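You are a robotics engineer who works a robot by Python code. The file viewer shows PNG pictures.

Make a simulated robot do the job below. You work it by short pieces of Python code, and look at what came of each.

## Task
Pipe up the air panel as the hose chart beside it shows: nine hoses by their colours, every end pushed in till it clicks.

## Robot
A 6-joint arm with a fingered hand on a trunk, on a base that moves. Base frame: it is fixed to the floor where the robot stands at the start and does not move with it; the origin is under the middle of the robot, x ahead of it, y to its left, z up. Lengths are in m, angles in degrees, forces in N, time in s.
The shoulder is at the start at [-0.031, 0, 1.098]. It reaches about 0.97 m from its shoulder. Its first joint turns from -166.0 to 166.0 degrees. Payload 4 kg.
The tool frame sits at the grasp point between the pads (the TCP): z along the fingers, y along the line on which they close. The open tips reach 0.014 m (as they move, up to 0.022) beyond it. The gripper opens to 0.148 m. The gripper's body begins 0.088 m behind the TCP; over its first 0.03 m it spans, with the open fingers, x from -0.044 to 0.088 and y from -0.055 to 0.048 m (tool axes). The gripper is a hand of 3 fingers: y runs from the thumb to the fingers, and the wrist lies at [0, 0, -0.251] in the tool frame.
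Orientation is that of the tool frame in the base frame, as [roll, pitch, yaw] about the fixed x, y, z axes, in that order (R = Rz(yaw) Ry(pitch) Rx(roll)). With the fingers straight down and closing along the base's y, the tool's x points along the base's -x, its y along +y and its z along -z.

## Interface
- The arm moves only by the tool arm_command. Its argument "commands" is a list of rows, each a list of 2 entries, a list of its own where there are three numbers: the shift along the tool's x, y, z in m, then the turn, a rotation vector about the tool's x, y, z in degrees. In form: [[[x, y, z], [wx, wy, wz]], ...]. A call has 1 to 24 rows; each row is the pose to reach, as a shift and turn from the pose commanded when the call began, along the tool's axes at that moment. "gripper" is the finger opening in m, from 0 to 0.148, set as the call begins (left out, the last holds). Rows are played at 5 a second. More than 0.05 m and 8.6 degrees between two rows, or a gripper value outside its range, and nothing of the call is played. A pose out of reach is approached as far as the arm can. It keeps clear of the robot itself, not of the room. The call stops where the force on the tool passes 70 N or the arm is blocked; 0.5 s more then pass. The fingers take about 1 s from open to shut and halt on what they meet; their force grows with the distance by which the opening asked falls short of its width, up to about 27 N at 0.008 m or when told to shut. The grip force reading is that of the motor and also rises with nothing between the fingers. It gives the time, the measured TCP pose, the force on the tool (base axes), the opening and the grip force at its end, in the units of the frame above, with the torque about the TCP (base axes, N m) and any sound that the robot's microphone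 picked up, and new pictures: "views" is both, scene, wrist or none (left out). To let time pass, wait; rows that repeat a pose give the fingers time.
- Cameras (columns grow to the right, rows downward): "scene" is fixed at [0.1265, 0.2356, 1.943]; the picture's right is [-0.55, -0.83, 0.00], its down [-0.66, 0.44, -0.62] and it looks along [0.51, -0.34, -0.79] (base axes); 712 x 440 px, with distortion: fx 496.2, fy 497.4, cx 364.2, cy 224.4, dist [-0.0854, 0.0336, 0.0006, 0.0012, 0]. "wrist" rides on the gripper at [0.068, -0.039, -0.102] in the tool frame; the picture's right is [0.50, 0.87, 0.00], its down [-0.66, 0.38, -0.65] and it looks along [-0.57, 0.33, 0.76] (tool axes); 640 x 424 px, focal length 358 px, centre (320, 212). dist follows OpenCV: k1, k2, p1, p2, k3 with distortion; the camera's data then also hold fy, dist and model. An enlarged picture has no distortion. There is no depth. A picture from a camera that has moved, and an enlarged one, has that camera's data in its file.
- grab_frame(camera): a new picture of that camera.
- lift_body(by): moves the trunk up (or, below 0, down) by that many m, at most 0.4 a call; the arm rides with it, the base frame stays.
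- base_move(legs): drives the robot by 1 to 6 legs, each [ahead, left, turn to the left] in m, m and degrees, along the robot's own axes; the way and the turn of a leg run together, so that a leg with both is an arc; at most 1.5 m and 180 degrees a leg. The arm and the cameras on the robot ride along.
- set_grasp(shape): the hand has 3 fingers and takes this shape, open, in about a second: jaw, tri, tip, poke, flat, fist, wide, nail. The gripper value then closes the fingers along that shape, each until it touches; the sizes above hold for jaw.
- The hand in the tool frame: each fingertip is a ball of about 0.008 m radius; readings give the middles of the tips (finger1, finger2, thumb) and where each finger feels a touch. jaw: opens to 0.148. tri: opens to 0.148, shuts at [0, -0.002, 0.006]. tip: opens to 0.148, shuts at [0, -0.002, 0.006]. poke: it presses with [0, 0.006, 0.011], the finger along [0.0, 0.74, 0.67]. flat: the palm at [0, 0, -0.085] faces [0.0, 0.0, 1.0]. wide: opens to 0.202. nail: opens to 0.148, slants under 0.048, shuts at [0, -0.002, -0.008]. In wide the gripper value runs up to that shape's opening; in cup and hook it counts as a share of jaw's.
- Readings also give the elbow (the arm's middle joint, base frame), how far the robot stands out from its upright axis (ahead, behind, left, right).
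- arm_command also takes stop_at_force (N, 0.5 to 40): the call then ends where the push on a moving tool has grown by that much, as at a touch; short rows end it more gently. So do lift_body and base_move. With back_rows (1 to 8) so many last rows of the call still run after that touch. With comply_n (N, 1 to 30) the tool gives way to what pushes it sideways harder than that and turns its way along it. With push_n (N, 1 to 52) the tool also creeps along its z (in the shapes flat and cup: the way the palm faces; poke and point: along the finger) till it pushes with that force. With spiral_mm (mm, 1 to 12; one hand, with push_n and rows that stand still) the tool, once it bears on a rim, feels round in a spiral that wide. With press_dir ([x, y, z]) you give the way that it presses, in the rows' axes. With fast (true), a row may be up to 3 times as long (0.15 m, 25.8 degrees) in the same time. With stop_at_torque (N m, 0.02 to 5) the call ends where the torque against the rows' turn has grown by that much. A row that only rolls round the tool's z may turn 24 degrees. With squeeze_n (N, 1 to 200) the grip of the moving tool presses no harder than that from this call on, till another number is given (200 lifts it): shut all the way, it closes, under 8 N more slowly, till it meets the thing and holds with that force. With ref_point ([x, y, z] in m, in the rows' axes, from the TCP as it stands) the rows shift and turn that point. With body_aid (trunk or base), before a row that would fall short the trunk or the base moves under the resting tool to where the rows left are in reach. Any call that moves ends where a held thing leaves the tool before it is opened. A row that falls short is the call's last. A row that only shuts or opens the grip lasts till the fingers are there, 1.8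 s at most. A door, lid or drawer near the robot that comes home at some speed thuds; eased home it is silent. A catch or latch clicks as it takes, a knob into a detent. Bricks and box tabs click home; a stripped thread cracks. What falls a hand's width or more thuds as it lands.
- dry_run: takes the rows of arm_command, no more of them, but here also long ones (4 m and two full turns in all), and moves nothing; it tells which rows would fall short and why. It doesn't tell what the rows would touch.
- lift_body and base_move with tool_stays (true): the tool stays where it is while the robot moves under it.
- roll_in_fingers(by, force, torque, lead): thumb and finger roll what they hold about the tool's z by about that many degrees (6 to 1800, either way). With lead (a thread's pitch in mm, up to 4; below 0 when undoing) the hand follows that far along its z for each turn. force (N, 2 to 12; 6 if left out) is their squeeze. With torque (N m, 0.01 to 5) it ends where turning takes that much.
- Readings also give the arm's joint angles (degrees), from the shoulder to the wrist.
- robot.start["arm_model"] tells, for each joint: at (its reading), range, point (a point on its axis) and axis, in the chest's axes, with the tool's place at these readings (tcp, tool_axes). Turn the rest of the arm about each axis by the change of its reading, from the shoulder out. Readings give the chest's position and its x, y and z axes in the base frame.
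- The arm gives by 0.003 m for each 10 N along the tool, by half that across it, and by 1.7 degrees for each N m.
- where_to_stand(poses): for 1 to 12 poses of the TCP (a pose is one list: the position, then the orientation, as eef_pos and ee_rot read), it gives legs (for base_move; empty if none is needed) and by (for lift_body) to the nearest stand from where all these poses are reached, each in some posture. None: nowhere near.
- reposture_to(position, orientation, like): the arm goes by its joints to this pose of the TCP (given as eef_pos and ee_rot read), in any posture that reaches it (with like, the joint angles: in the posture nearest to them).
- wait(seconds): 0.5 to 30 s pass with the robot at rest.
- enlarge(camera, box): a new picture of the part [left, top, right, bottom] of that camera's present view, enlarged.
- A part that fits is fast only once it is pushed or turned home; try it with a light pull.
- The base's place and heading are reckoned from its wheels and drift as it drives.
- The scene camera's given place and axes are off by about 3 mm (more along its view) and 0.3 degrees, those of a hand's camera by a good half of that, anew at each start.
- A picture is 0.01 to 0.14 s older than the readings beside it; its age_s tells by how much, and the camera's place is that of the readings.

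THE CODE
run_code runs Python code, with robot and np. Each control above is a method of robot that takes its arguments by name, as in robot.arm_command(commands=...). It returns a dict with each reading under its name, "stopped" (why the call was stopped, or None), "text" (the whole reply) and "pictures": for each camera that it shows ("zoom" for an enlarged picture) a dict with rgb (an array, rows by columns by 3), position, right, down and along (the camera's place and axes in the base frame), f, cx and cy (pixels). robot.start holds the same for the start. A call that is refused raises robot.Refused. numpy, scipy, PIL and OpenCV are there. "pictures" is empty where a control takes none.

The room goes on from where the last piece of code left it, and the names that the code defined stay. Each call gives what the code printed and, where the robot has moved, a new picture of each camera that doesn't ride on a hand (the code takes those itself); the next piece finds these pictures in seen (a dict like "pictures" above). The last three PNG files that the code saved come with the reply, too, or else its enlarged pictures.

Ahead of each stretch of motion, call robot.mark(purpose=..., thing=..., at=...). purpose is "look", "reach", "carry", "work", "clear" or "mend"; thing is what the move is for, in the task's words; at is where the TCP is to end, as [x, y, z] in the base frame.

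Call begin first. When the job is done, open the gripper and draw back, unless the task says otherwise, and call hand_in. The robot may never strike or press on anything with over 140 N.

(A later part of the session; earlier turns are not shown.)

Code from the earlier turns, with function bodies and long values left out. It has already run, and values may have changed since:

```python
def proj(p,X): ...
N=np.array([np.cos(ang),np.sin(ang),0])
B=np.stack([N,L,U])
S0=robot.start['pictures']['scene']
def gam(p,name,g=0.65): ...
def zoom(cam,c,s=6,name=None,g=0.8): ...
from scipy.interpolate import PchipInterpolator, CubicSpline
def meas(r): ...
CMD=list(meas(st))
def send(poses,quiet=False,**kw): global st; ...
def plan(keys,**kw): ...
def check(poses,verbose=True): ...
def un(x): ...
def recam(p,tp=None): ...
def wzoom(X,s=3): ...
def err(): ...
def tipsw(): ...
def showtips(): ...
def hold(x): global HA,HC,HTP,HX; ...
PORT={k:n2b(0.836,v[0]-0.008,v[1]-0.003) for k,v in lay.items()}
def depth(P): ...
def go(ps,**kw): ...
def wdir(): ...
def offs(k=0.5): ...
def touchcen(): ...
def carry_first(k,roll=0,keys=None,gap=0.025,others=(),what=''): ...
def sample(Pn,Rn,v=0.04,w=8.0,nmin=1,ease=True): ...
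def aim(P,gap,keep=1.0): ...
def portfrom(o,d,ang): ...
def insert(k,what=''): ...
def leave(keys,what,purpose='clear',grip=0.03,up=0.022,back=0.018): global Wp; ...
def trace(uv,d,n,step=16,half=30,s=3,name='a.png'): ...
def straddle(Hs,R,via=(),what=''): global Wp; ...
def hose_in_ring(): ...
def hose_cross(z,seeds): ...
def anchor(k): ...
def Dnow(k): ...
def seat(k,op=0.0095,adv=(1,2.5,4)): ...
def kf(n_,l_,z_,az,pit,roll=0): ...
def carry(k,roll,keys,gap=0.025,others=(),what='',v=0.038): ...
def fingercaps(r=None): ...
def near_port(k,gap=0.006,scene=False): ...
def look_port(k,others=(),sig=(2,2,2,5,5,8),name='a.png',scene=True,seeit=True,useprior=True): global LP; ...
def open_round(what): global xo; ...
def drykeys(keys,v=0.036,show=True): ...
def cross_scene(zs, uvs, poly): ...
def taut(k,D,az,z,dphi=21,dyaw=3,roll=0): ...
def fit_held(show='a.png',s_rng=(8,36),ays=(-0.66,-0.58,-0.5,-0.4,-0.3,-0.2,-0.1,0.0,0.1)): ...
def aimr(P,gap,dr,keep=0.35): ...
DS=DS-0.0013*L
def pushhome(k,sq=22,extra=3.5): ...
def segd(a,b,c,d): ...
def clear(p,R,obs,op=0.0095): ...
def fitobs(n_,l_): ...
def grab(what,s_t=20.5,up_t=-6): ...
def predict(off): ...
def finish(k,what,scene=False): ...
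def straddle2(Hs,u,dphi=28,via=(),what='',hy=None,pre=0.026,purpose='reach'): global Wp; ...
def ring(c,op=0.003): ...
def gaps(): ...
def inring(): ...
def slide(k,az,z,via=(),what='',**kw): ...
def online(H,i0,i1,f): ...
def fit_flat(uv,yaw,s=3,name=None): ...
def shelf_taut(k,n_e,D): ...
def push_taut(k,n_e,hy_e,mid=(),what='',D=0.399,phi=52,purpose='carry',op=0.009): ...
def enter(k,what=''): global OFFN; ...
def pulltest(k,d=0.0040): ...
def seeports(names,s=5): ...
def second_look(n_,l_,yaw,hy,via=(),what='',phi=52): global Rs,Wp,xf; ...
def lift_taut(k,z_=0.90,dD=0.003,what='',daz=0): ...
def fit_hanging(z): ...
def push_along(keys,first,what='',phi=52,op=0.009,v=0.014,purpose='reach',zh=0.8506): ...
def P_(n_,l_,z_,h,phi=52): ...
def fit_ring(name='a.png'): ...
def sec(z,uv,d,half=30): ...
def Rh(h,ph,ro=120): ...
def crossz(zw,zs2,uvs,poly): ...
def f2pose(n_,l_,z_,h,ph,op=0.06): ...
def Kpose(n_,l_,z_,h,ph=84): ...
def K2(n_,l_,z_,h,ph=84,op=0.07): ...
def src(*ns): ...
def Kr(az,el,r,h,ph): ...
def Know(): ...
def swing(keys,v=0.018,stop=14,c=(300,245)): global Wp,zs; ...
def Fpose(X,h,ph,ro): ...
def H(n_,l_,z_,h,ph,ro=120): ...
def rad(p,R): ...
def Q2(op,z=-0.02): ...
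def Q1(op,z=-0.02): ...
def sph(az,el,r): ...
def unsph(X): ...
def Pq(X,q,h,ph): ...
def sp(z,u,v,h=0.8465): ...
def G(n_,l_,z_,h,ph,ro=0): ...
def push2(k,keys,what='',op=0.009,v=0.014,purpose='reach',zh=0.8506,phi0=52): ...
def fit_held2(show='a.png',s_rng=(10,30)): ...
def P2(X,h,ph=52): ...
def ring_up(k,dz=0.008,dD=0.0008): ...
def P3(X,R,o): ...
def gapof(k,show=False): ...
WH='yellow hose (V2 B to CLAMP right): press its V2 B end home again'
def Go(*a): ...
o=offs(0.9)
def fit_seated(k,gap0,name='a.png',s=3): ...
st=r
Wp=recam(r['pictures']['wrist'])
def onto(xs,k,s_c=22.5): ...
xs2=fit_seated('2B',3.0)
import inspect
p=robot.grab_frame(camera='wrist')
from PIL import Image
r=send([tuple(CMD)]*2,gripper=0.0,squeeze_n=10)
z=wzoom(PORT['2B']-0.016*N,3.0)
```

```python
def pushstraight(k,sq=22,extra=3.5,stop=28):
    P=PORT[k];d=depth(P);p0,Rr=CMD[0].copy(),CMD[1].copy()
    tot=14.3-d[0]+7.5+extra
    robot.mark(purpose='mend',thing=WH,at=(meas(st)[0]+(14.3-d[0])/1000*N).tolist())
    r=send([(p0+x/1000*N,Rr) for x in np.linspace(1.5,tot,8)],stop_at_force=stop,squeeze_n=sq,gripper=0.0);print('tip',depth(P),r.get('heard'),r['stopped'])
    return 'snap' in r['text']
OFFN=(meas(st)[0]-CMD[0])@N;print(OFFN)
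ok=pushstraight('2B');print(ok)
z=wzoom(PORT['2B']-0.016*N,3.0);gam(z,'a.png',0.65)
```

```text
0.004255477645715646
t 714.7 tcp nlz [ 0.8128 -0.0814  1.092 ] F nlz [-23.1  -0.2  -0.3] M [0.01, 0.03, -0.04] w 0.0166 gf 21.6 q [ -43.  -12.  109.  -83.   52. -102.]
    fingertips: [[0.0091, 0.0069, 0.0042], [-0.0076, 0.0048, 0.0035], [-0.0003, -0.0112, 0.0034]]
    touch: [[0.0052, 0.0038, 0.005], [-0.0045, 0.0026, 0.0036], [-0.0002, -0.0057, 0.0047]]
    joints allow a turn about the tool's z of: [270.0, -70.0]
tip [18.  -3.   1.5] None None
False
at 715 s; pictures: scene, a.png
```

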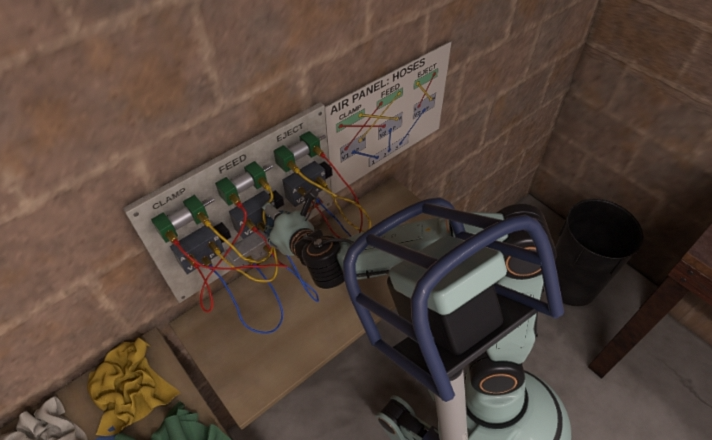

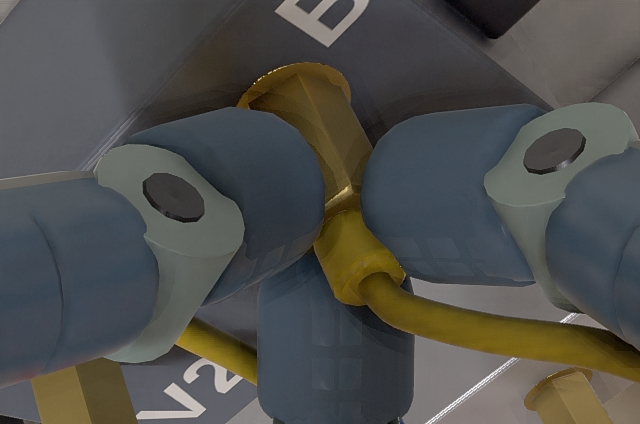

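```python
print(st['text'])
xs=fit_seated('2B',0,'b.png')
pulltest('2B')
xs=fit_seated('2B',0,'c.png')
print(st['text'])
```

```text
clock: 714.7
eef_pos: [0.8166, 0.0202, 1.092]
ee_rot: [-114.0, -14.8, -81.9]
ft_force: [-22.9, -3.1, -0.3]
moment: [0.01, 0.03, -0.04]
gripper_width: 0.0166
grasp_force: 21.6
shape: jaw
fingertips: [[0.0091, 0.0069, 0.0042], [-0.0076, 0.0048, 0.0035], [-0.0003, -0.0112, 0.0034]]
touch: [[0.0052, 0.0038, 0.005], [-0.0045, 0.0026, 0.0036], [-0.0002, -0.0057, 0.0047]]
joint angles: [-42.7, -12.5, 0.0, 109.2, -83.0, 52.0, -102.5]
elbow: [0.3947, -0.2685, 1.253]
joints allow a turn about the tool's z of: [270.0, -70.0]
trunk travel left (down, up): [-0.039, 0.278]
robot x, y, heading: [0.3479, -0.2451, 12.4]
stands out: [0.529, 0.314, 0.351, 0.26]
chest position: [0.3013, -0.2571, 0.8908]
chest axes: [[0.9497, 0.2045, -0.237], [-0.2105, 0.9776, -0.0001], [0.2317, 0.05, 0.9715]]
stops so far: 1
2B [ 837.7  -79.5 1090.9    0.3   -0.    -8. ] [1.1 0.4 1.  0.5 0.8 1.7] 0.118
pull: F [4.  1.  1.6] tip [15.4 -3.1  0.6] None
2B [ 837.5  -80.6 1085.8    0.    -0.    26.8] [1.2 0.5 1.3 0.7 0.9 5.5] 0.099
clock: 716.0
eef_pos: [0.814, 0.0198, 1.0909]
ee_rot: [-113.7, -14.8, -82.0]
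ft_force: [3.8, 1.5, 1.6]
moment: [0.0, -0.08, 0.01]
gripper_width: 0.0162
grasp_force: 21.6
shape: jaw
fingertips: [[0.009, 0.0067, 0.0049], [-0.0078, 0.0032, 0.0028], [0.0, -0.0117, 0.0023]]
touch: [[0.0045, 0.0026, 0.0038], [-0.0037, 0.0026, 0.0028], [0.0001, -0.007, 0.0049]]
joint angles: [-43.4, -13.1, 0.0, 110.2, -83.7, 52.6, -101.7]
elbow: [0.3968, -0.2716, 1.2508]
joints allow a turn about the tool's z of: [270.0, -70.0]
trunk travel left (down, up): [-0.039, 0.278]
robot x, y, heading: [0.3481, -0.2451, 12.3]
stands out: [0.528, 0.312, 0.351, 0.26]
chest position: [0.305, -0.2581, 0.8897]
chest axes: [[0.9491, 0.2041, -0.2398], [-0.2102, 0.9777, -0.0001], [0.2345, 0.0505, 0.9708]]
stops so far: 1
at 716 s; pictures: scene, b.png, a.png, c.png
```

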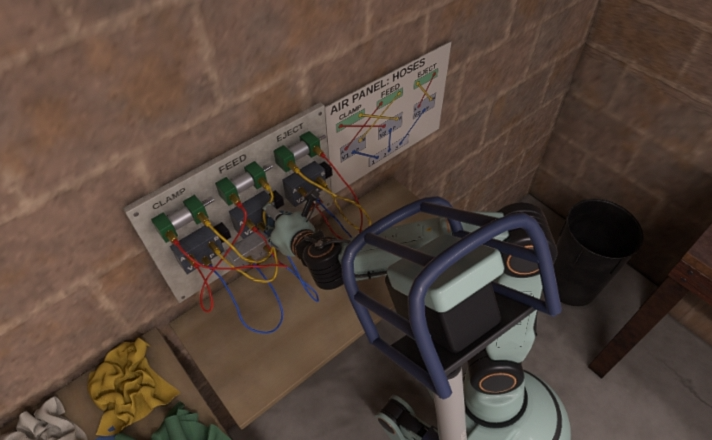

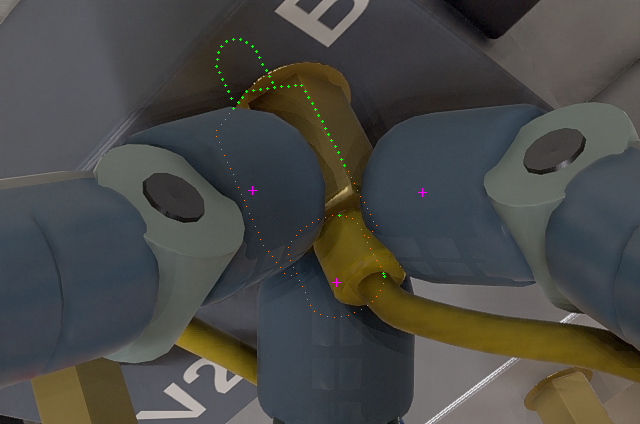

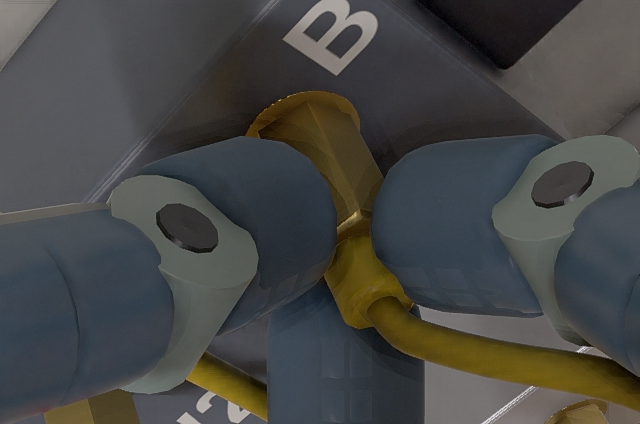

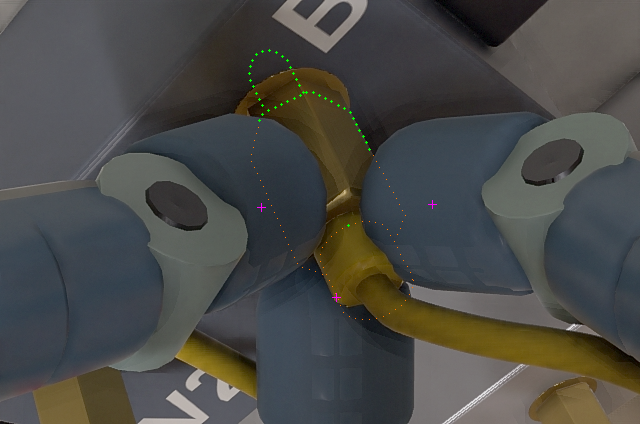

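```python
z=wzoom(PORT['2B']-0.004*N,6.0);gam(z,'a.png',0.6)
z=wzoom(PORT['2A']-0.012*N,4.0);gam(z,'b.png',0.6)
z=zoom('scene',proj(S0,(PORT['2A']+PORT['2B'])/2-DS-0.03*N),5);gam(z,'c.png',0.7)
try:
    print(gapof('2B')[:3],gapof('2A')[:3])
except Exception as e: print(e)
```

```text
(np.float64(-3.2), np.float64(0.121), array([-0.1, -0.3])) (np.float64(1.21), np.float64(0.053), array([-0.2,  1.5]))
at 716 s; pictures: a.png, b.png, c.png
```

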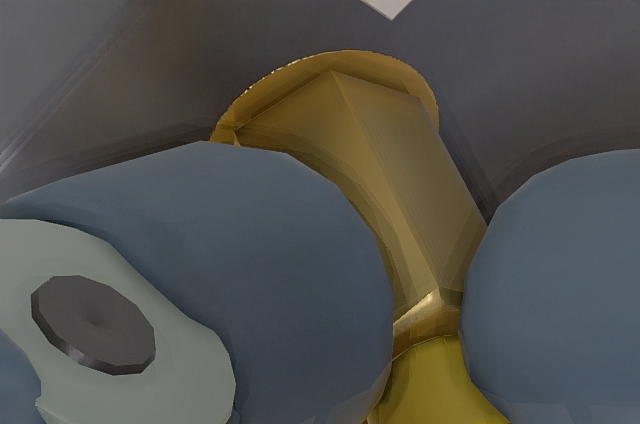

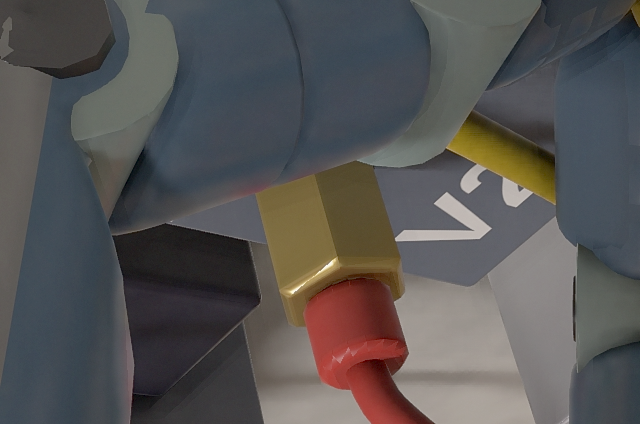

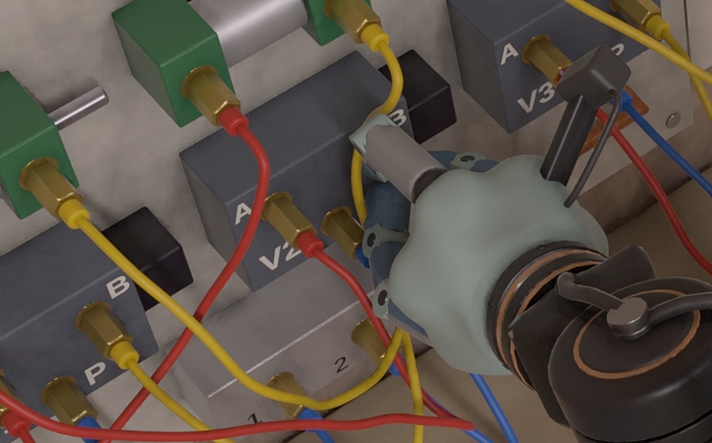

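```python
robot.mark(purpose='work',thing='light pull to check the V2 B end',at=meas(st)[0].tolist())
for i in range(3):
    r=send([(CMD[0]-0.0011*N,CMD[1])]*2,quiet=True);F=B@np.array(r.get('mean force',r['ft_force']))
    print('F',np.round(F,1),'tip',depth(PORT['2B']),r.get('heard'),r['stopped'],r['gripper_width'],r['fingertips'])
    z=wzoom(PORT['2B']-0.004*N,6.0);gam(z,'abc'[i]+'.png',0.6)
    if F[0]>8.5 or r['stopped']: break
```

```text
F [6.4 0.6 0.8] tip [15.1 -3.1  0.3] None None 0.0159 [[0.009, 0.0067, 0.0049], [-0.0078, 0.0032, 0.0028], [0.0, -0.0117, 0.0023]]
F [ 8.4 -0.7  1.3] tip [14.7 -2.7 -0.1] None None 0.0154 [[0.0085, 0.0048, 0.0031], [-0.0078, 0.0032, 0.0028], [0.0, -0.0117, 0.0023]]
F [9.5 1.  1.1] tip [14.3 -3.  -0.2] None None 0.0153 [[0.0085, 0.0048, 0.0031], [-0.0078, 0.0032, 0.0028], [0.0001, -0.0125, 0.0044]]
at 718 s; pictures: scene, a.png, b.png, c.png
```

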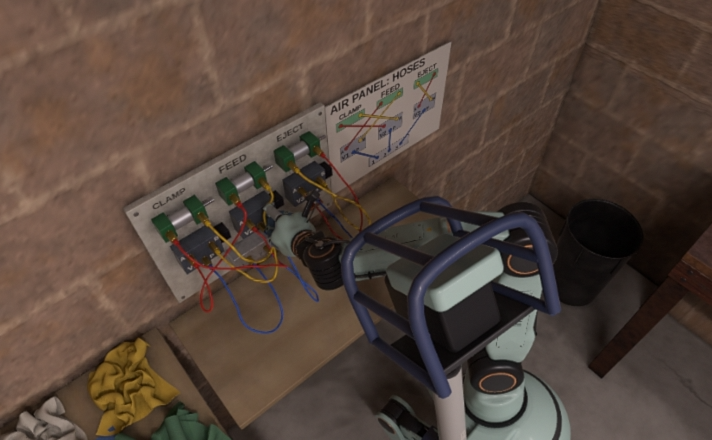

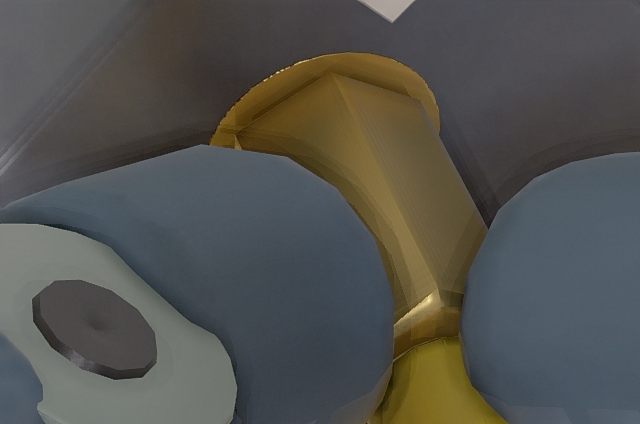

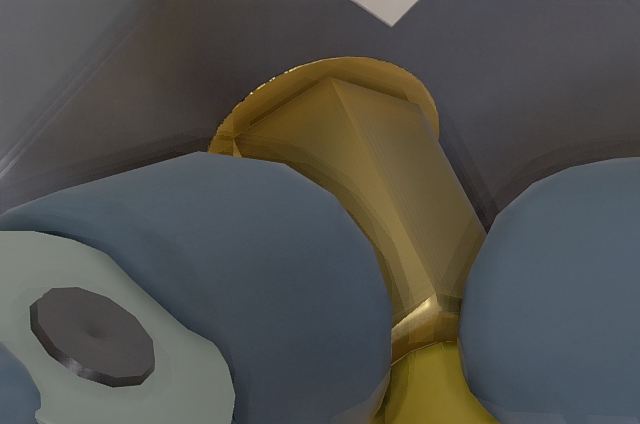

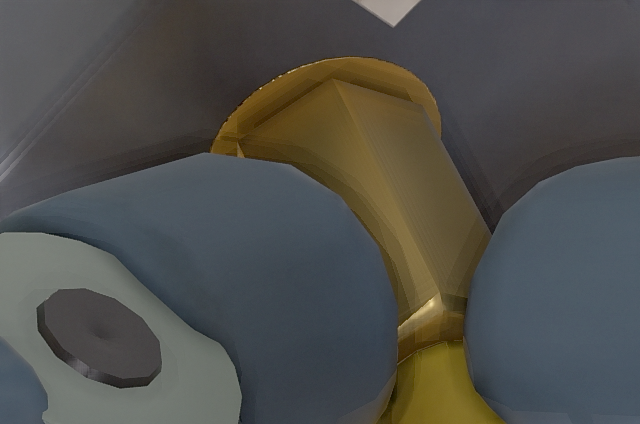

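```python
robot.mark(purpose='work',thing=WH,at=(meas(st)[0]+0.003*N).tolist())
p0,Rr=CMD[0].copy(),CMD[1].copy()
r=send([(p0+x/1000*N,Rr) for x in (3,6,9,11.5,13.5,15,16)],stop_at_force=38);print('tip',depth(PORT['2B']),r.get('heard'),r['stopped'])
z=wzoom(PORT['2B']-0.004*N,6.0);gam(z,'a.png',0.6)
print(B@(meas(st)[0]-CMD[0])*1000)
```

```text
t 719.4 tcp nlz [ 0.8121 -0.0809  1.0929] F nlz [-21.8  -0.7   0.4] M [-0.02, 0.03, 0.0] w 0.0161 gf 22.5 q [ -43.  -12.  109.  -83.   53. -102.]
    fingertips: [[0.0083, 0.0067, 0.0037], [-0.0078, 0.004, 0.003], [0.0005, -0.0102, 0.0029]]
    touch: [[0.0054, 0.0051, 0.0045], [-0.0045, 0.0031, 0.004], [0.0008, -0.0059, 0.005]]
    joints allow a turn about the tool's z of: [270.0, -70.0]
tip [17.4 -2.7  2.5] None None
[-4.1601 -0.3448 -1.006 ]
at 719 s; pictures: scene, a.png
```

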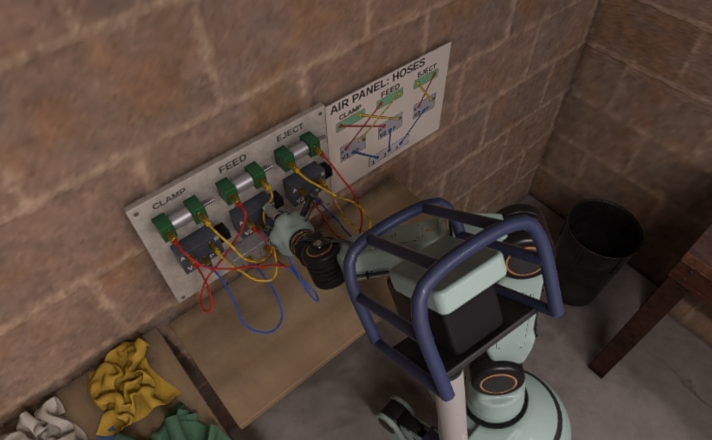

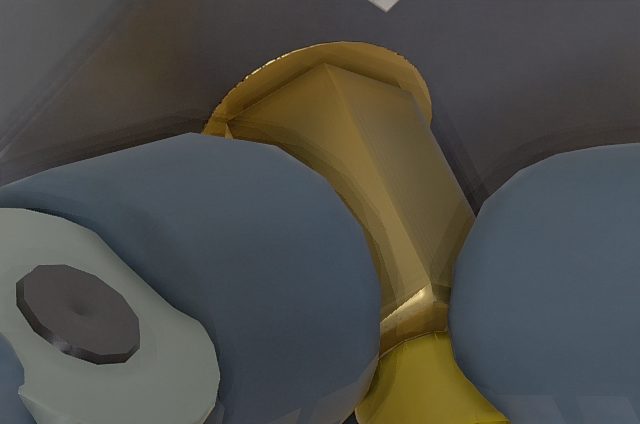

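```python
print(np.round(B@CMD[0],4),np.round(B@CMD[1],3))
print(np.round(B@G(0.8,-0.08,1.09,1,24,-15)[1],3))
print(np.round(B@wdir(),3), np.round(B@o*1000,1) if 'o' in globals() else None)
```

```text
[ 0.8163 -0.0806  1.0939] [[ 0.017 -0.403  0.915]
 [-0.966 -0.244 -0.089]
 [ 0.259 -0.882 -0.393]]
[[ 0.017 -0.403  0.915]
 [-0.966 -0.244 -0.089]
 [ 0.259 -0.882 -0.393]]
[0.    0.264 0.965] [ 3.8 -1.4 -1.9]
at 719 s; pictures: none, as the robot has not moved
```

```python
keys=[G(0.762,-0.070,1.122,3,24,-15),G(0.738,-0.042,1.122,4,24,-15)]
print(drykeys([(CMD[0]-0.02*N+0.02*wdir(),CMD[1])]+keys))
# ease off first, then let go
robot.mark(purpose='clear',thing=WH,at=(meas(st)[0]-0.002*N).tolist())
ps=[(CMD[0]-0.005*N,CMD[1]),(CMD[0]-0.0085*N,CMD[1])]
r=send(ps)
r=leave(keys,WH,grip=0.028,up=0.02,back=0.016)
showtips()
```

```text
5 [ -59.  -16.  110.  -81.   65. -104.] minJ1 -59 maxJ6 65 every row is in reach
True
t 720.1 tcp nlz [ 0.8101 -0.0805  1.0915] F nlz [-5.1  0.   2.1] M [0.02, -0.04, 0.02] w 0.0161 gf 22.1 q [ -43.  -13.  110.  -84.   53. -102.]
    fingertips: [[0.0083, 0.0067, 0.0037], [-0.0084, 0.003, 0.0024], [0.0005, -0.0102, 0.0029]]
    touch: [[0.0047, 0.0039, 0.0042], [-0.0038, 0.0018, 0.0043], [-0.0001, -0.0066, 0.0053]]
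    joints allow a turn about the tool's z of: [270.0, -70.0]
rows 6 qend [ -59.  -16.  111.  -82.   66. -104.] margin [105.  66.  36.  80.  49.  66.] min|J6| 53 max step [5. 2. 2. 1. 4. 2.] err 0.0 body max n 0.747 min z 1.086
t 722.7 tcp nlz [ 0.7405 -0.0417  1.1182] F nlz [-0.1 -0.2  0.2] M [0.04, 0.01, 0.01] w 0.0291 gf 0.1 q [ -59.  -16.  111.  -82.   66. -103.]
    fingertips: [[0.0196, 0.0108, 0.0062], [-0.0192, 0.0117, 0.0052], [0.0001, -0.0219, 0.0046]]
    joints allow a turn about the tool's z of: [270.0, -70.0]
meas-cmd mm [ 2.5  0.3 -3.8] deg [ 0.21 -0.18 -0.28]
tips nlz mm [[743.2, -63.7, 1111.2], [739.5, -26.4, 1100.9], [753.2, -36.3, 1135.8]]
at 723 s; pictures: scene, w.png
```

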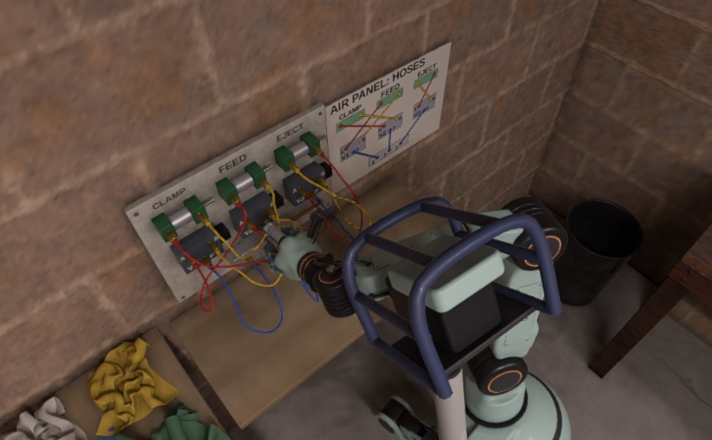

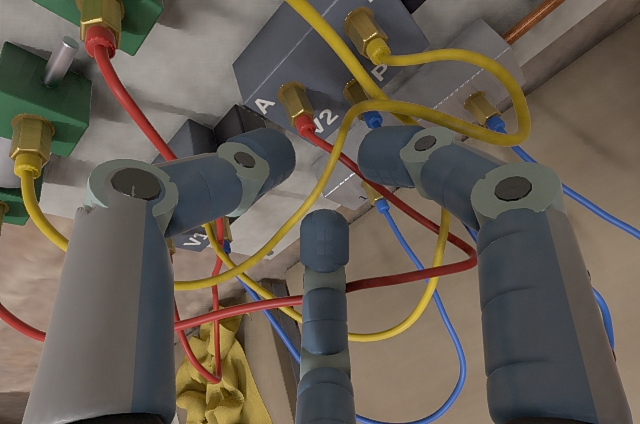

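```python
xa=fit_seated('2A',1.3,'a.png',5)
xb=fit_seated('2B',0,'b.png',5)
z=zoom('scene',proj(S0,(PORT['2A']+PORT['2B'])/2-DS-0.05*N),4);gam(z,'c.png',0.7)
print(gapof('2B')[:3],gapof('2A')[:3],gapof('1A')[:3])
```

```text
2A [ 836.7  -28.6 1086.5   -0.9    1.8   16.4] [0.5 0.2 0.4 0.2 0.4 1.1] 0.08
2B [ 837.9  -80.6 1086.4   -0.6   -0.3   17.3] [0.5 0.  0.3 0.1 0.4 0.8] 0.064
(np.float64(-0.44), np.float64(0.065), array([0.3, 1. ])) (np.float64(1.17), np.float64(0.05), array([-0.3,  1.3])) (np.float64(0.15), np.float64(0.102), array([-0.2,  2.3]))
at 723 s; pictures: a.png, b.png, c.png
```

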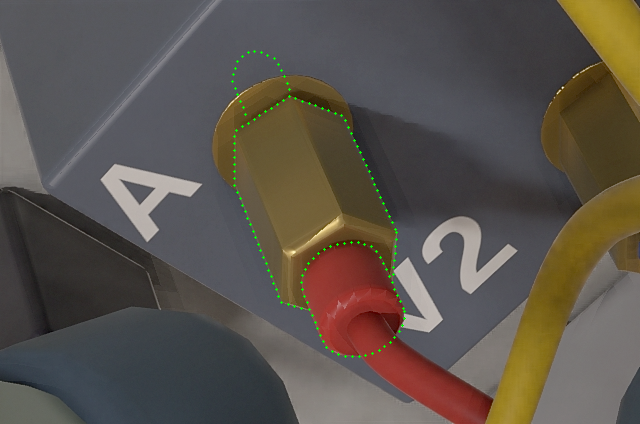

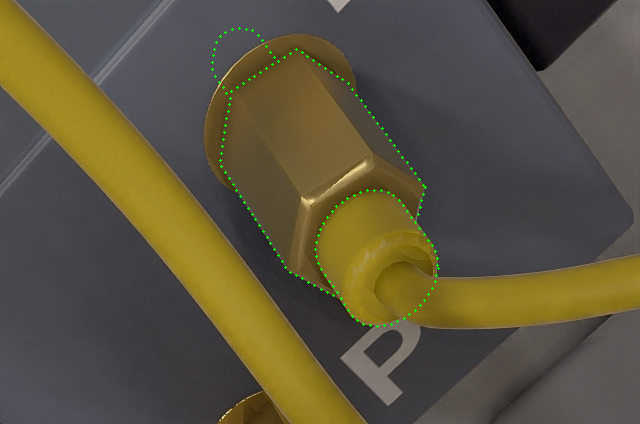

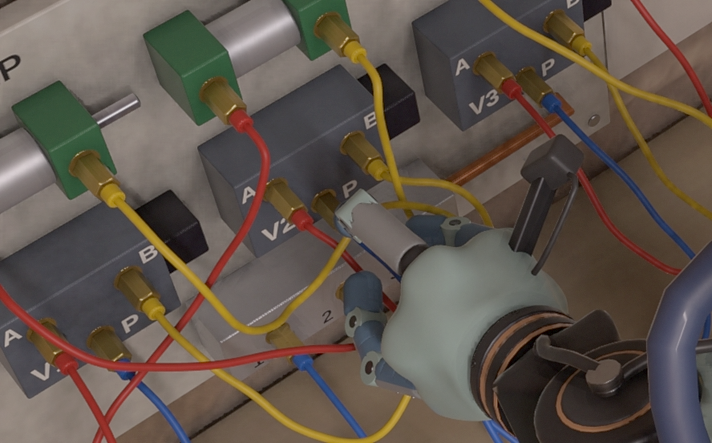

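```python
import types
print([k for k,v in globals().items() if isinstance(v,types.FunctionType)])
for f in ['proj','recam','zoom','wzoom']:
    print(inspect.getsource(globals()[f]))
Zs=zoom('scene',proj(S0,(PORT['2A']+PORT['2B'])/2-DS-0.05*N),4)
Image.fromarray(Wp['rgb']).resize((1280,848),Image.LANCZOS).save('a.png')
Image.fromarray(Zs['rgb']).resize((1424,886),Image.LANCZOS).save('b.png');print(Zs['rgb'].shape)
```

```text
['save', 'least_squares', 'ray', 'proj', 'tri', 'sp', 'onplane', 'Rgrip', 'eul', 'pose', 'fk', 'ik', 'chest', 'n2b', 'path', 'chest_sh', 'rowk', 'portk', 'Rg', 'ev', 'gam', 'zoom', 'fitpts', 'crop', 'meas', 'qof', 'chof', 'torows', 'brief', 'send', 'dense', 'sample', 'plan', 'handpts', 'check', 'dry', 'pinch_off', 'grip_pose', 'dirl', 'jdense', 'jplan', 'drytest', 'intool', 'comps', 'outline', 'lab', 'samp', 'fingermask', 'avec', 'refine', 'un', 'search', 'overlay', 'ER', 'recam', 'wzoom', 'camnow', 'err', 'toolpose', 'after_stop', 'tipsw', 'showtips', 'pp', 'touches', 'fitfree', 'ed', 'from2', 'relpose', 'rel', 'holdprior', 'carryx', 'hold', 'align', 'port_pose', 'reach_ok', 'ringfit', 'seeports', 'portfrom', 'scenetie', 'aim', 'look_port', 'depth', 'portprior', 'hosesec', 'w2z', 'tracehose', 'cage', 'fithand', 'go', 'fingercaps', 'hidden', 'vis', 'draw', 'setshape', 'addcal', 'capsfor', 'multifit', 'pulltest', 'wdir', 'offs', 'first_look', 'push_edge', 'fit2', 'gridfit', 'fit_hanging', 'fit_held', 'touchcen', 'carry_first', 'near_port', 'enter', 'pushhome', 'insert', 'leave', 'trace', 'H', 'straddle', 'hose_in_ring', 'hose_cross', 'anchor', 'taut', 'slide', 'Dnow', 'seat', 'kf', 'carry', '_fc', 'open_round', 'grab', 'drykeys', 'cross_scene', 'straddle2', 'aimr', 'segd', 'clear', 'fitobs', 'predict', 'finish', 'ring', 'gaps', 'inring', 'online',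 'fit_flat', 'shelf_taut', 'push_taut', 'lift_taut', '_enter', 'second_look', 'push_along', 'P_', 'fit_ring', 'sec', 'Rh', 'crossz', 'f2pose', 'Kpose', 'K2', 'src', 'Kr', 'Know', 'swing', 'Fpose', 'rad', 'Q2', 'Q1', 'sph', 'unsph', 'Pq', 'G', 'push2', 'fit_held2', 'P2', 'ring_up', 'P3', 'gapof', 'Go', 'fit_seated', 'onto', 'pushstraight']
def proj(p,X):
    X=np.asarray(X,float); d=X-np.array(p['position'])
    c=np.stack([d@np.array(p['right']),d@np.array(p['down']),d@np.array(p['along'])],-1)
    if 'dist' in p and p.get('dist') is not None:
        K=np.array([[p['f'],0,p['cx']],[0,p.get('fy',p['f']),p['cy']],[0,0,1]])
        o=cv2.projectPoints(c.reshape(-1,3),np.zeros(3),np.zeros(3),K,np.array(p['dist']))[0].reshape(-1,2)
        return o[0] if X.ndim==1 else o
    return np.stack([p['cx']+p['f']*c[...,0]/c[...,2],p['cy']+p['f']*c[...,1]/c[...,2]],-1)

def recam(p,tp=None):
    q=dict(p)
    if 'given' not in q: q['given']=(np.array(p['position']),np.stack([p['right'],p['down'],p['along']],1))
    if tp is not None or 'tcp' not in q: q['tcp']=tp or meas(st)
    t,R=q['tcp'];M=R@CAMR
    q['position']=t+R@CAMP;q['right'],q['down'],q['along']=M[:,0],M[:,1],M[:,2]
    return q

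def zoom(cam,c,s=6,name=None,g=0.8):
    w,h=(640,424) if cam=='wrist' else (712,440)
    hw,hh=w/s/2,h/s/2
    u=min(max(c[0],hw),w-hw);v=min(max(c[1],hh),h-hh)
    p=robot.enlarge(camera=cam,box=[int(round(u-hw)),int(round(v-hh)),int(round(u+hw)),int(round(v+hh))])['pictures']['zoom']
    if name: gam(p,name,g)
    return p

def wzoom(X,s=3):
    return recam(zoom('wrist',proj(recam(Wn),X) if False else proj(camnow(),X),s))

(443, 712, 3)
at 723 s; pictures: a.png, b.png
```

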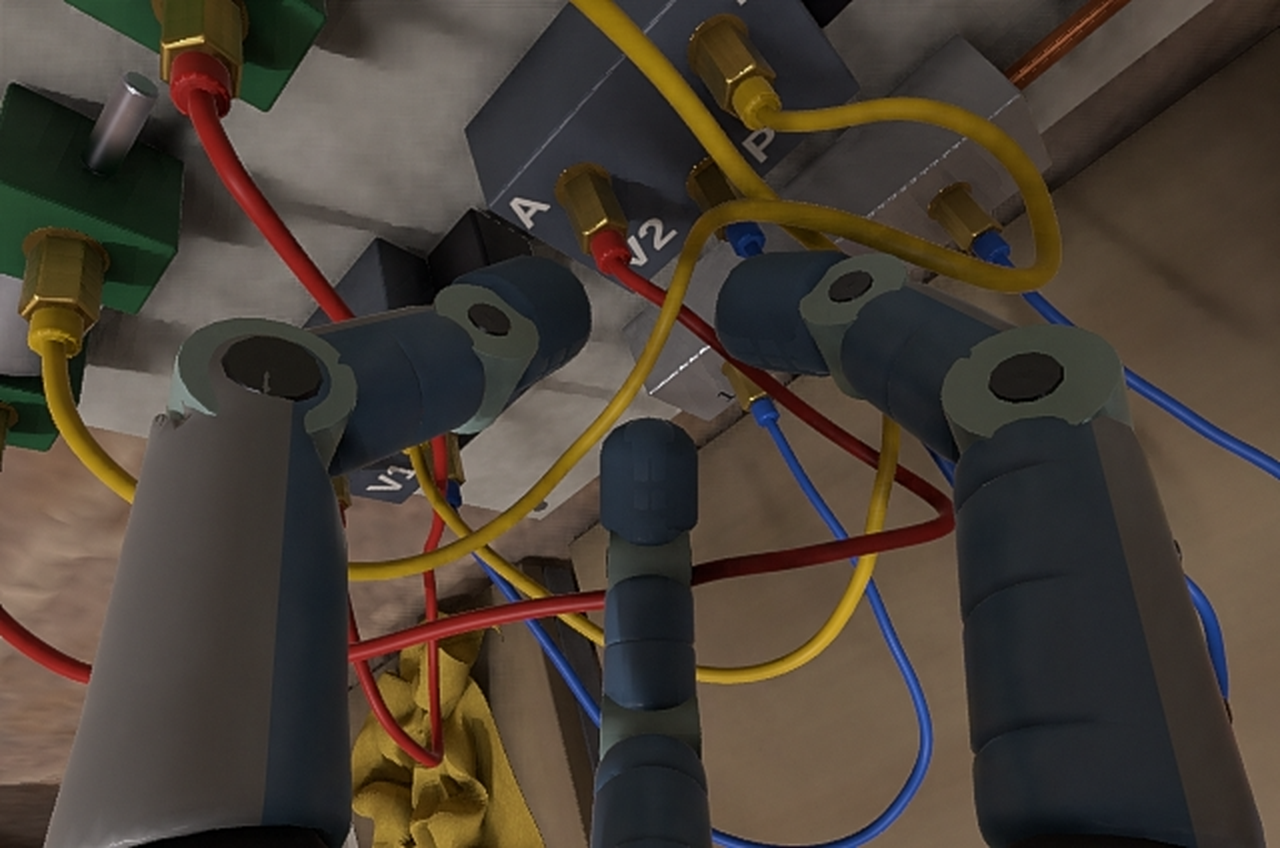

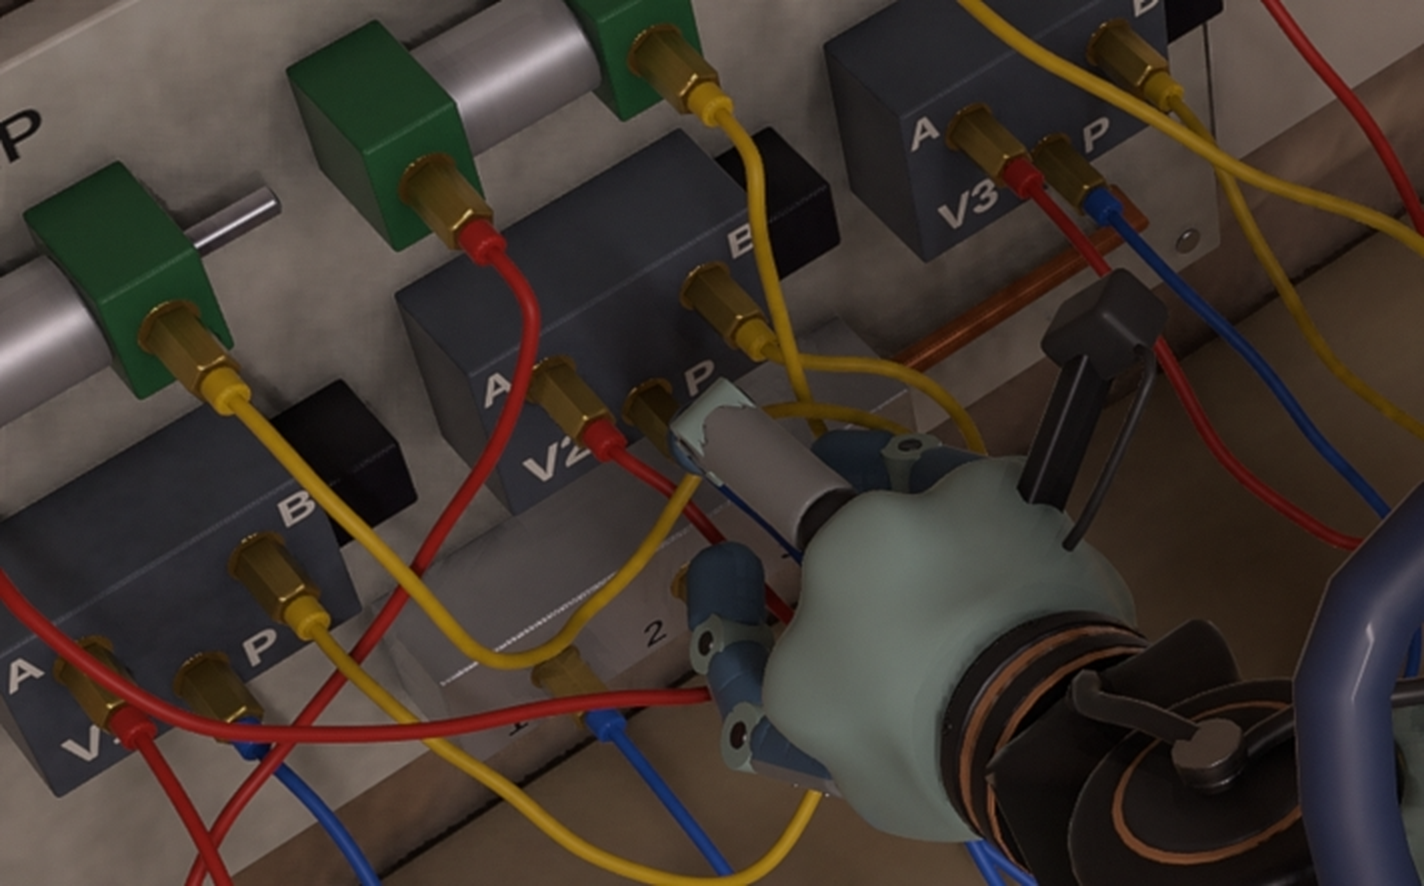

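```python
print(np.round(B@DS*1000,1))
def poly(pts,n=200):
    pts=np.array(pts,float);s=np.r_[0,np.cumsum(np.linalg.norm(np.diff(pts,axis=0),axis=1))];ss=np.linspace(0,s[-1],n)
    return PchipInterpolator(s,pts)(ss)
def match(wpts,spts,rng=(0.05,0.3)):
    S=poly(np.array(spts)/2,400);out=[]
    for u in np.array(wpts)/2:
        d=np.array(Wp['right'])*(u[0]-Wp['cx'])/Wp['f']+np.array(Wp['down'])*(u[1]-Wp['cy'])/Wp['f']+np.array(Wp['along']);d/=np.linalg.norm(d)
        ts=np.arange(*rng,0.0005);X=Wp['position']+ts[:,None]*d
        uv=proj(Zs,X-DS);dd=np.linalg.norm(uv[:,None]-S[None],axis=2).min(1);i=dd.argmin()
        out.append(np.r_[B@X[i]*1000,dd[i]]);print(u*2,np.round(out[-1],1))
    return np.array(out)
print('yellow 2B-CR')
Y=match([(900,242),(820,215),(760,210),(715,220),(690,255),(672,305),(650,360),(610,420),(540,492),(460,548),(380,572)],[(900,428),(860,416),(810,410),(770,410),(730,435),(697,478),(660,535),(610,592),(560,642),(520,660),(480,650),(420,590),(340,510),(250,415)])
print('red 2A')
Rd=match([(625,275),(650,292),(700,325),(750,368),(800,410)],[(615,452),(650,478),(690,510),(720,542),(790,612)])
print('FR')
Fr=match([(600,10),(660,80),(720,150),(770,200),(820,242)],[(725,118),(752,160),(758,220),(772,290),(790,355),(820,430)])
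print('FL')
Fl=match([(205,120),(240,190),(290,255),(340,312)],[(497,258),(528,300),(527,360),(505,430),(460,510),(410,580),(350,670)])
```

```text
[ 0.  -2.4  6.3]
yellow 2B-CR
[900. 242.] [ 739.6  -87.6 1106.1   12.4]
[820. 215.] [850.4 -67.9 992.6   0.2]
[760. 210.] [ 749.9  -74.5 1122.9    0.1]
[715. 220.] [ 747.6  -69.3 1130.3    0.2]
[690. 255.] [ 730.4  -68.5 1145.9    0.2]
[672. 305.] [ 715.1  -68.4 1157.9    0.3]
[650. 360.] [ 778.4  -22.4 1077.9    0.2]
[610. 420.] [ 773.4   -2.8 1075.3    0. ]
[540. 492.] [ 762.    19.6 1085.     1.4]
[460. 548.] [ 744.8   25.2 1110.4    0.5]
[380. 572.] [ 727.2   10.  1142.2    0.3]
red 2A
[625. 275.] [ 794.5  -31.8 1090.6    0.1]
[650. 292.] [ 788.1  -34.3 1086.6    0.1]
[700. 325.] [ 776.9  -38.9 1077.5    0.2]
[750. 368.] [ 764.2  -41.9 1067.5    0.1]
[800. 410.] [ 751.1  -45.4 1058.9    0.2]
FR
[600.  10.] [ 778.5  -75.1 1150.     0.2]
[660.  80.] [ 775.8  -74.3 1135.3    0.2]
[720. 150.] [ 770.9  -73.5 1119.4    0.2]
[770. 200.] [ 766.9  -73.8 1105.1    0.1]
[820. 242.] [ 763.8  -75.1 1089.    14.7]
FL
[205. 120.] [ 794.9  -15.6 1182.5    0.1]
[240. 190.] [ 787.4  -10.7 1174.6    0.4]
[290. 255.] [ 783.5   -4.7 1163.     0.3]
[340. 312.] [ 783.8    4.1 1148.1    0.3]
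at 723 s; pictures: none, as the robot has not moved
```

```python
WH='red hose (V2 A to CLAMP left): press its V2 A end home again'
o=offs(0.9)
keys=[Go(0.772,-0.034,1.124,2,24,-13),Go(0.799,-0.0285,1.106,1,24,-12)]
ps=plan(keys,v=0.022);check(ps)
robot.mark(purpose='mend',thing=WH,at=G(0.809,-0.028,1.0895,1,24,-12)[0].tolist())
r=go(ps,views='wrist');print(err());showtips()
Wp=recam(r['pictures']['wrist']);gam(Wp,'w.png',0.7)
xa2=fit_seated('2A',1.2,'a.png',3)
```

```text
rows 5 qend [ -51.   -9.  104.  -81.   60. -101.] margin [105.  68.  36.  82.  50.  68.] min|J6| 60 max step [3. 2. 3. 1. 2. 1.] err 0.0 body max n 0.736 min z 1.102
t 724.2 tcp nlz [ 0.7994 -0.0287  1.1079] F nlz [-2.3 -0.1  0.8] M [0.02, -0.07, 0.0] w 0.0281 gf 0.1 q [ -51.   -9.  103.  -82.   59. -101.]
    fingertips: [[0.0196, 0.0108, 0.0062], [-0.0199, 0.0101, 0.0048], [-0.0007, -0.0224, 0.0064]]
    joints allow a turn about the tool's z of: [270.0, -70.0]
meas-cmd mm [ 2.6  0.  -1.5] deg [ 0.1   0.   -0.04]
tips nlz mm [[801.1, -50.4, 1099.8], [799.4, -11.6, 1092.9], [814.3, -24.1, 1125.2]]
2A [ 836.5  -29.3 1087.9   -0.8    1.4   16.8] [0.5 0.2 0.5 0.3 0.6 2. ] 0.091
at 724 s; pictures: scene, w.png, a.png
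```

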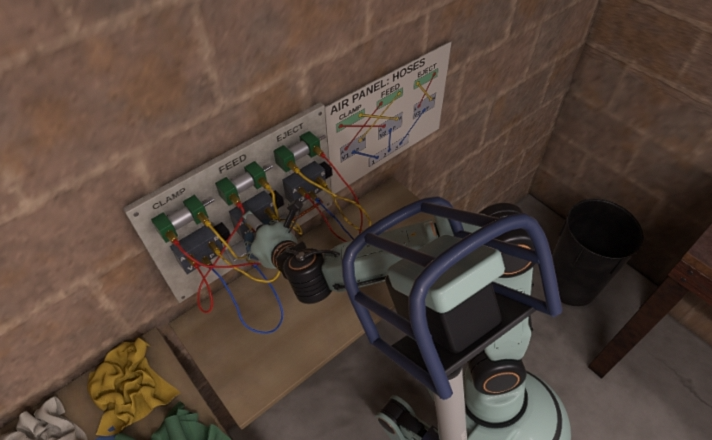

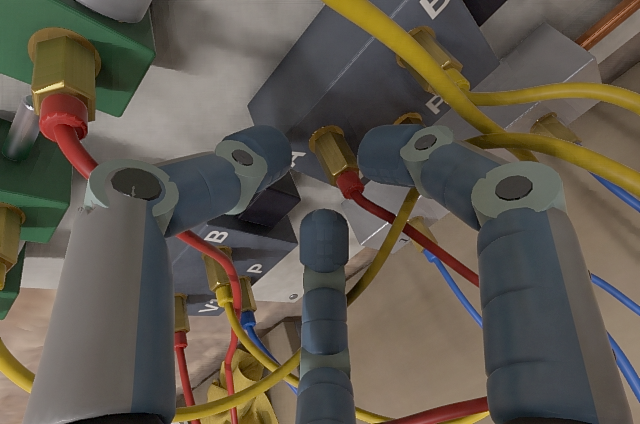

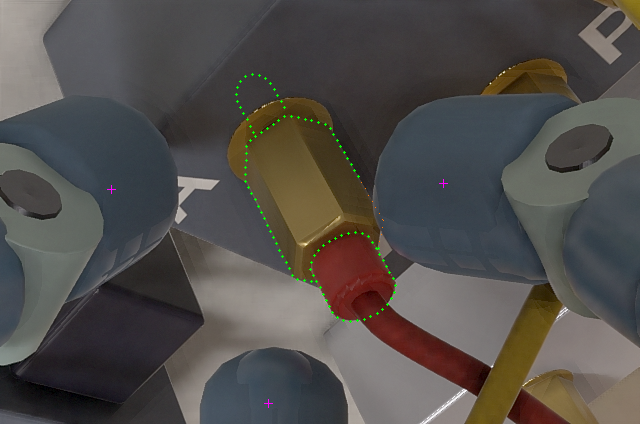

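```python
c,a,_=un([*xa2[:3],0,0,0]);t,R=meas(st);goal=c-22.5/1000*N
cen=t+R@np.array([0,0.0008,0.006]);d=goal-cen;print('shift',np.round(B@d*1000,1))
dn=(d@N)*N;d2=d-0.0008*N
robot.mark(purpose='mend',thing=WH,at=(t+d).tolist())
r=send(plan([(CMD[0]+0.3*dn+0.7*(d-dn),CMD[1]),(CMD[0]+d2,CMD[1])],v=0.006,ease=False),stop_at_force=6,views='wrist');print(err())
t,R=meas(st);d=goal-(t+R@np.array([0,0.0008,0.006]));print('left',np.round(B@d*1000,1));showtips()
Wp=recam(r['pictures']['wrist']);gam(Wp,'w.png',0.7)
xa3=fit_seated('2A',1.2,'a.png',3)
```

```text
shift [  9.4  -0.  -16.9]
t 725.3 tcp nlz [ 0.8089 -0.029   1.0904] F nlz [ 0.5 -0.2  1.3] M [0.02, 0.06, -0.03] w 0.029 gf 0.1 q [-49.  -7. 105. -83.  57. -99.]
    fingertips: [[0.0196, 0.0108, 0.0062], [-0.0187, 0.011, 0.0051], [-0.0002, -0.0212, 0.005]]
    joints allow a turn about the tool's z of: [270.0, -70.0]
meas-cmd mm [ 3.5 -0.2 -2.1] deg [-0.1  -0.   -0.04]
left [-0.1  0.2  0.6]
tips nlz mm [[810.5, -50.7, 1082.4], [808.8, -13.3, 1074.6], [822.0, -24.9, 1107.3]]
2A [ 836.6  -29.9 1088.1   -0.2    1.1   15.8] [0.4 0.2 0.3 0.3 0.6 1.5] 0.078
at 725 s; pictures: scene, w.png, a.png
```

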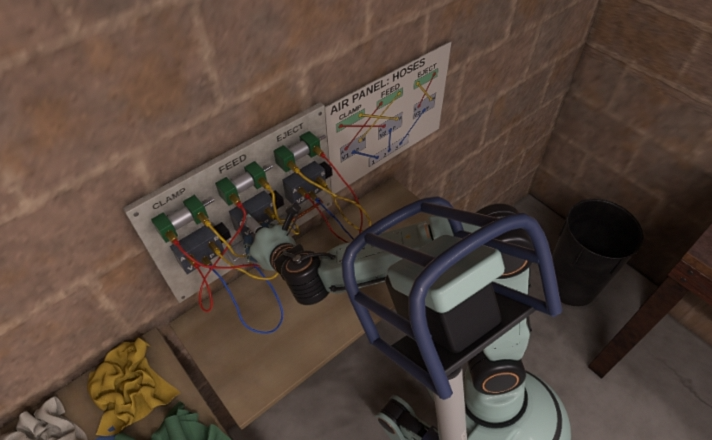

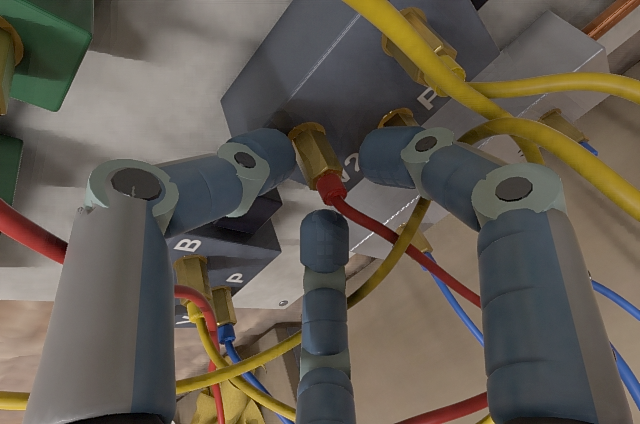

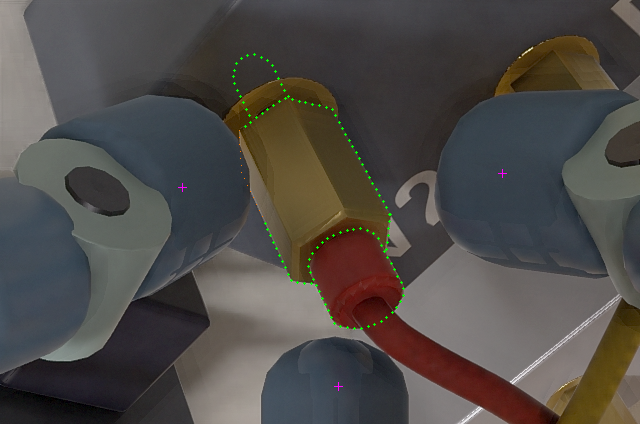

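```python
robot.mark(purpose='mend',thing=WH,at=meas(st)[0].tolist())
r=send([tuple(CMD)]*2,gripper=0.0,squeeze_n=10)
hold(xa3);print('tip',depth(PORT['2A']))
OFFN=(meas(st)[0]-CMD[0])@N;print(OFFN)
z=wzoom(PORT['2A']-0.004*N,6.0);gam(z,'a.png',0.6)
if r['gripper_width']>0.012 and r['grasp_force']>5:
    ok=pushstraight('2A',extra=4.5);print(ok)
    z=wzoom(PORT['2A']-0.004*N,6.0);gam(z,'b.png',0.6)
    z=wzoom(PORT['2A']-0.016*N,2.5);gam(z,'c.png',0.6)
```

```text
t 726.8 tcp nlz [ 0.8084 -0.0293  1.0907] F nlz [-1.5 -1.2 -0.2] M [-0.02, 0.02, -0.02] w 0.0087 gf 7.5 q [-49.  -8. 105. -83.  57. -99.]
    mean force: [-0.98, -0.3, 1.09]
    fingertips: [[0.0098, 0.0057, 0.0062], [-0.0079, 0.0052, 0.006], [-0.0003, -0.0128, 0.0061]]
    touch: [[0.0059, 0.0034, 0.0078], [-0.0046, 0.002, 0.0065], [-0.0003, -0.008, 0.008]]
    joints allow a turn about the tool's z of: [270.0, -70.0]
tip [13.7 -0.3  0.4]
0.003036632367075089
at 727 s; pictures: scene, a.png
```

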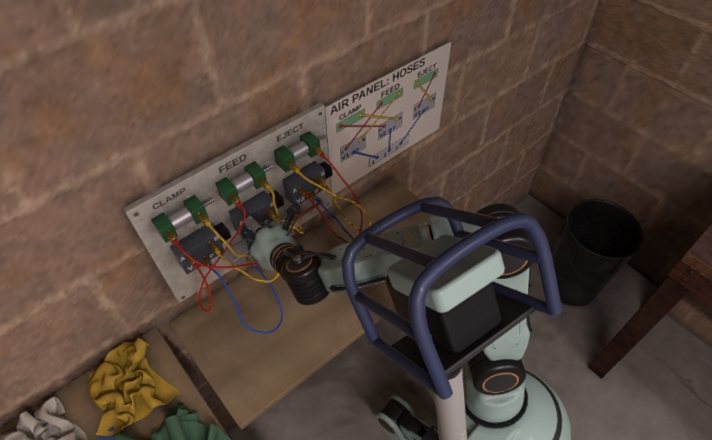

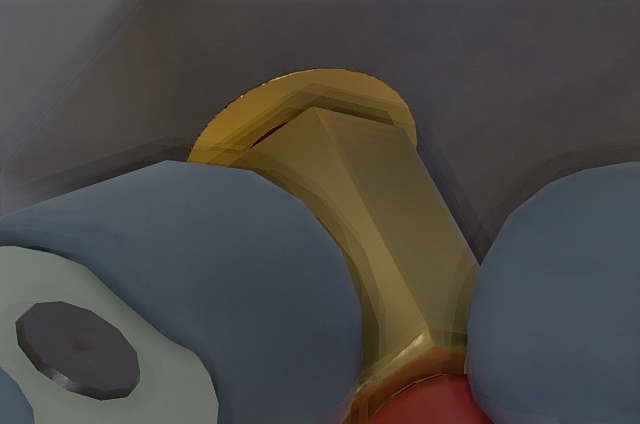

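```python
ok=pushstraight('2A',extra=4.5);print(ok)
z=wzoom(PORT['2A']-0.004*N,6.0);gam(z,'b.png',0.6)
z=wzoom(PORT['2A']-0.016*N,2.5);gam(z,'c.png',0.6)
```

```text
t 728.6 tcp nlz [ 0.8115 -0.03    1.0915] F nlz [-25.6   0.6   2.7] M [-0.04, 0.09, -0.07] w 0.009 gf 22.0 q [-48.  -7. 104. -82.  56. -99.]
    fingertips: [[0.0088, 0.0079, 0.0064], [-0.008, 0.006, 0.005], [0.0001, -0.0109, 0.0043]]
    touch: [[0.0058, 0.0051, 0.0079], [-0.0039, 0.0033, 0.006], [0.0, -0.006, 0.007]]
    joints allow a turn about the tool's z of: [270.0, -70.0]
tip [16.7 -1.   1.1] None None
False
at 729 s; pictures: scene, b.png, c.png
```

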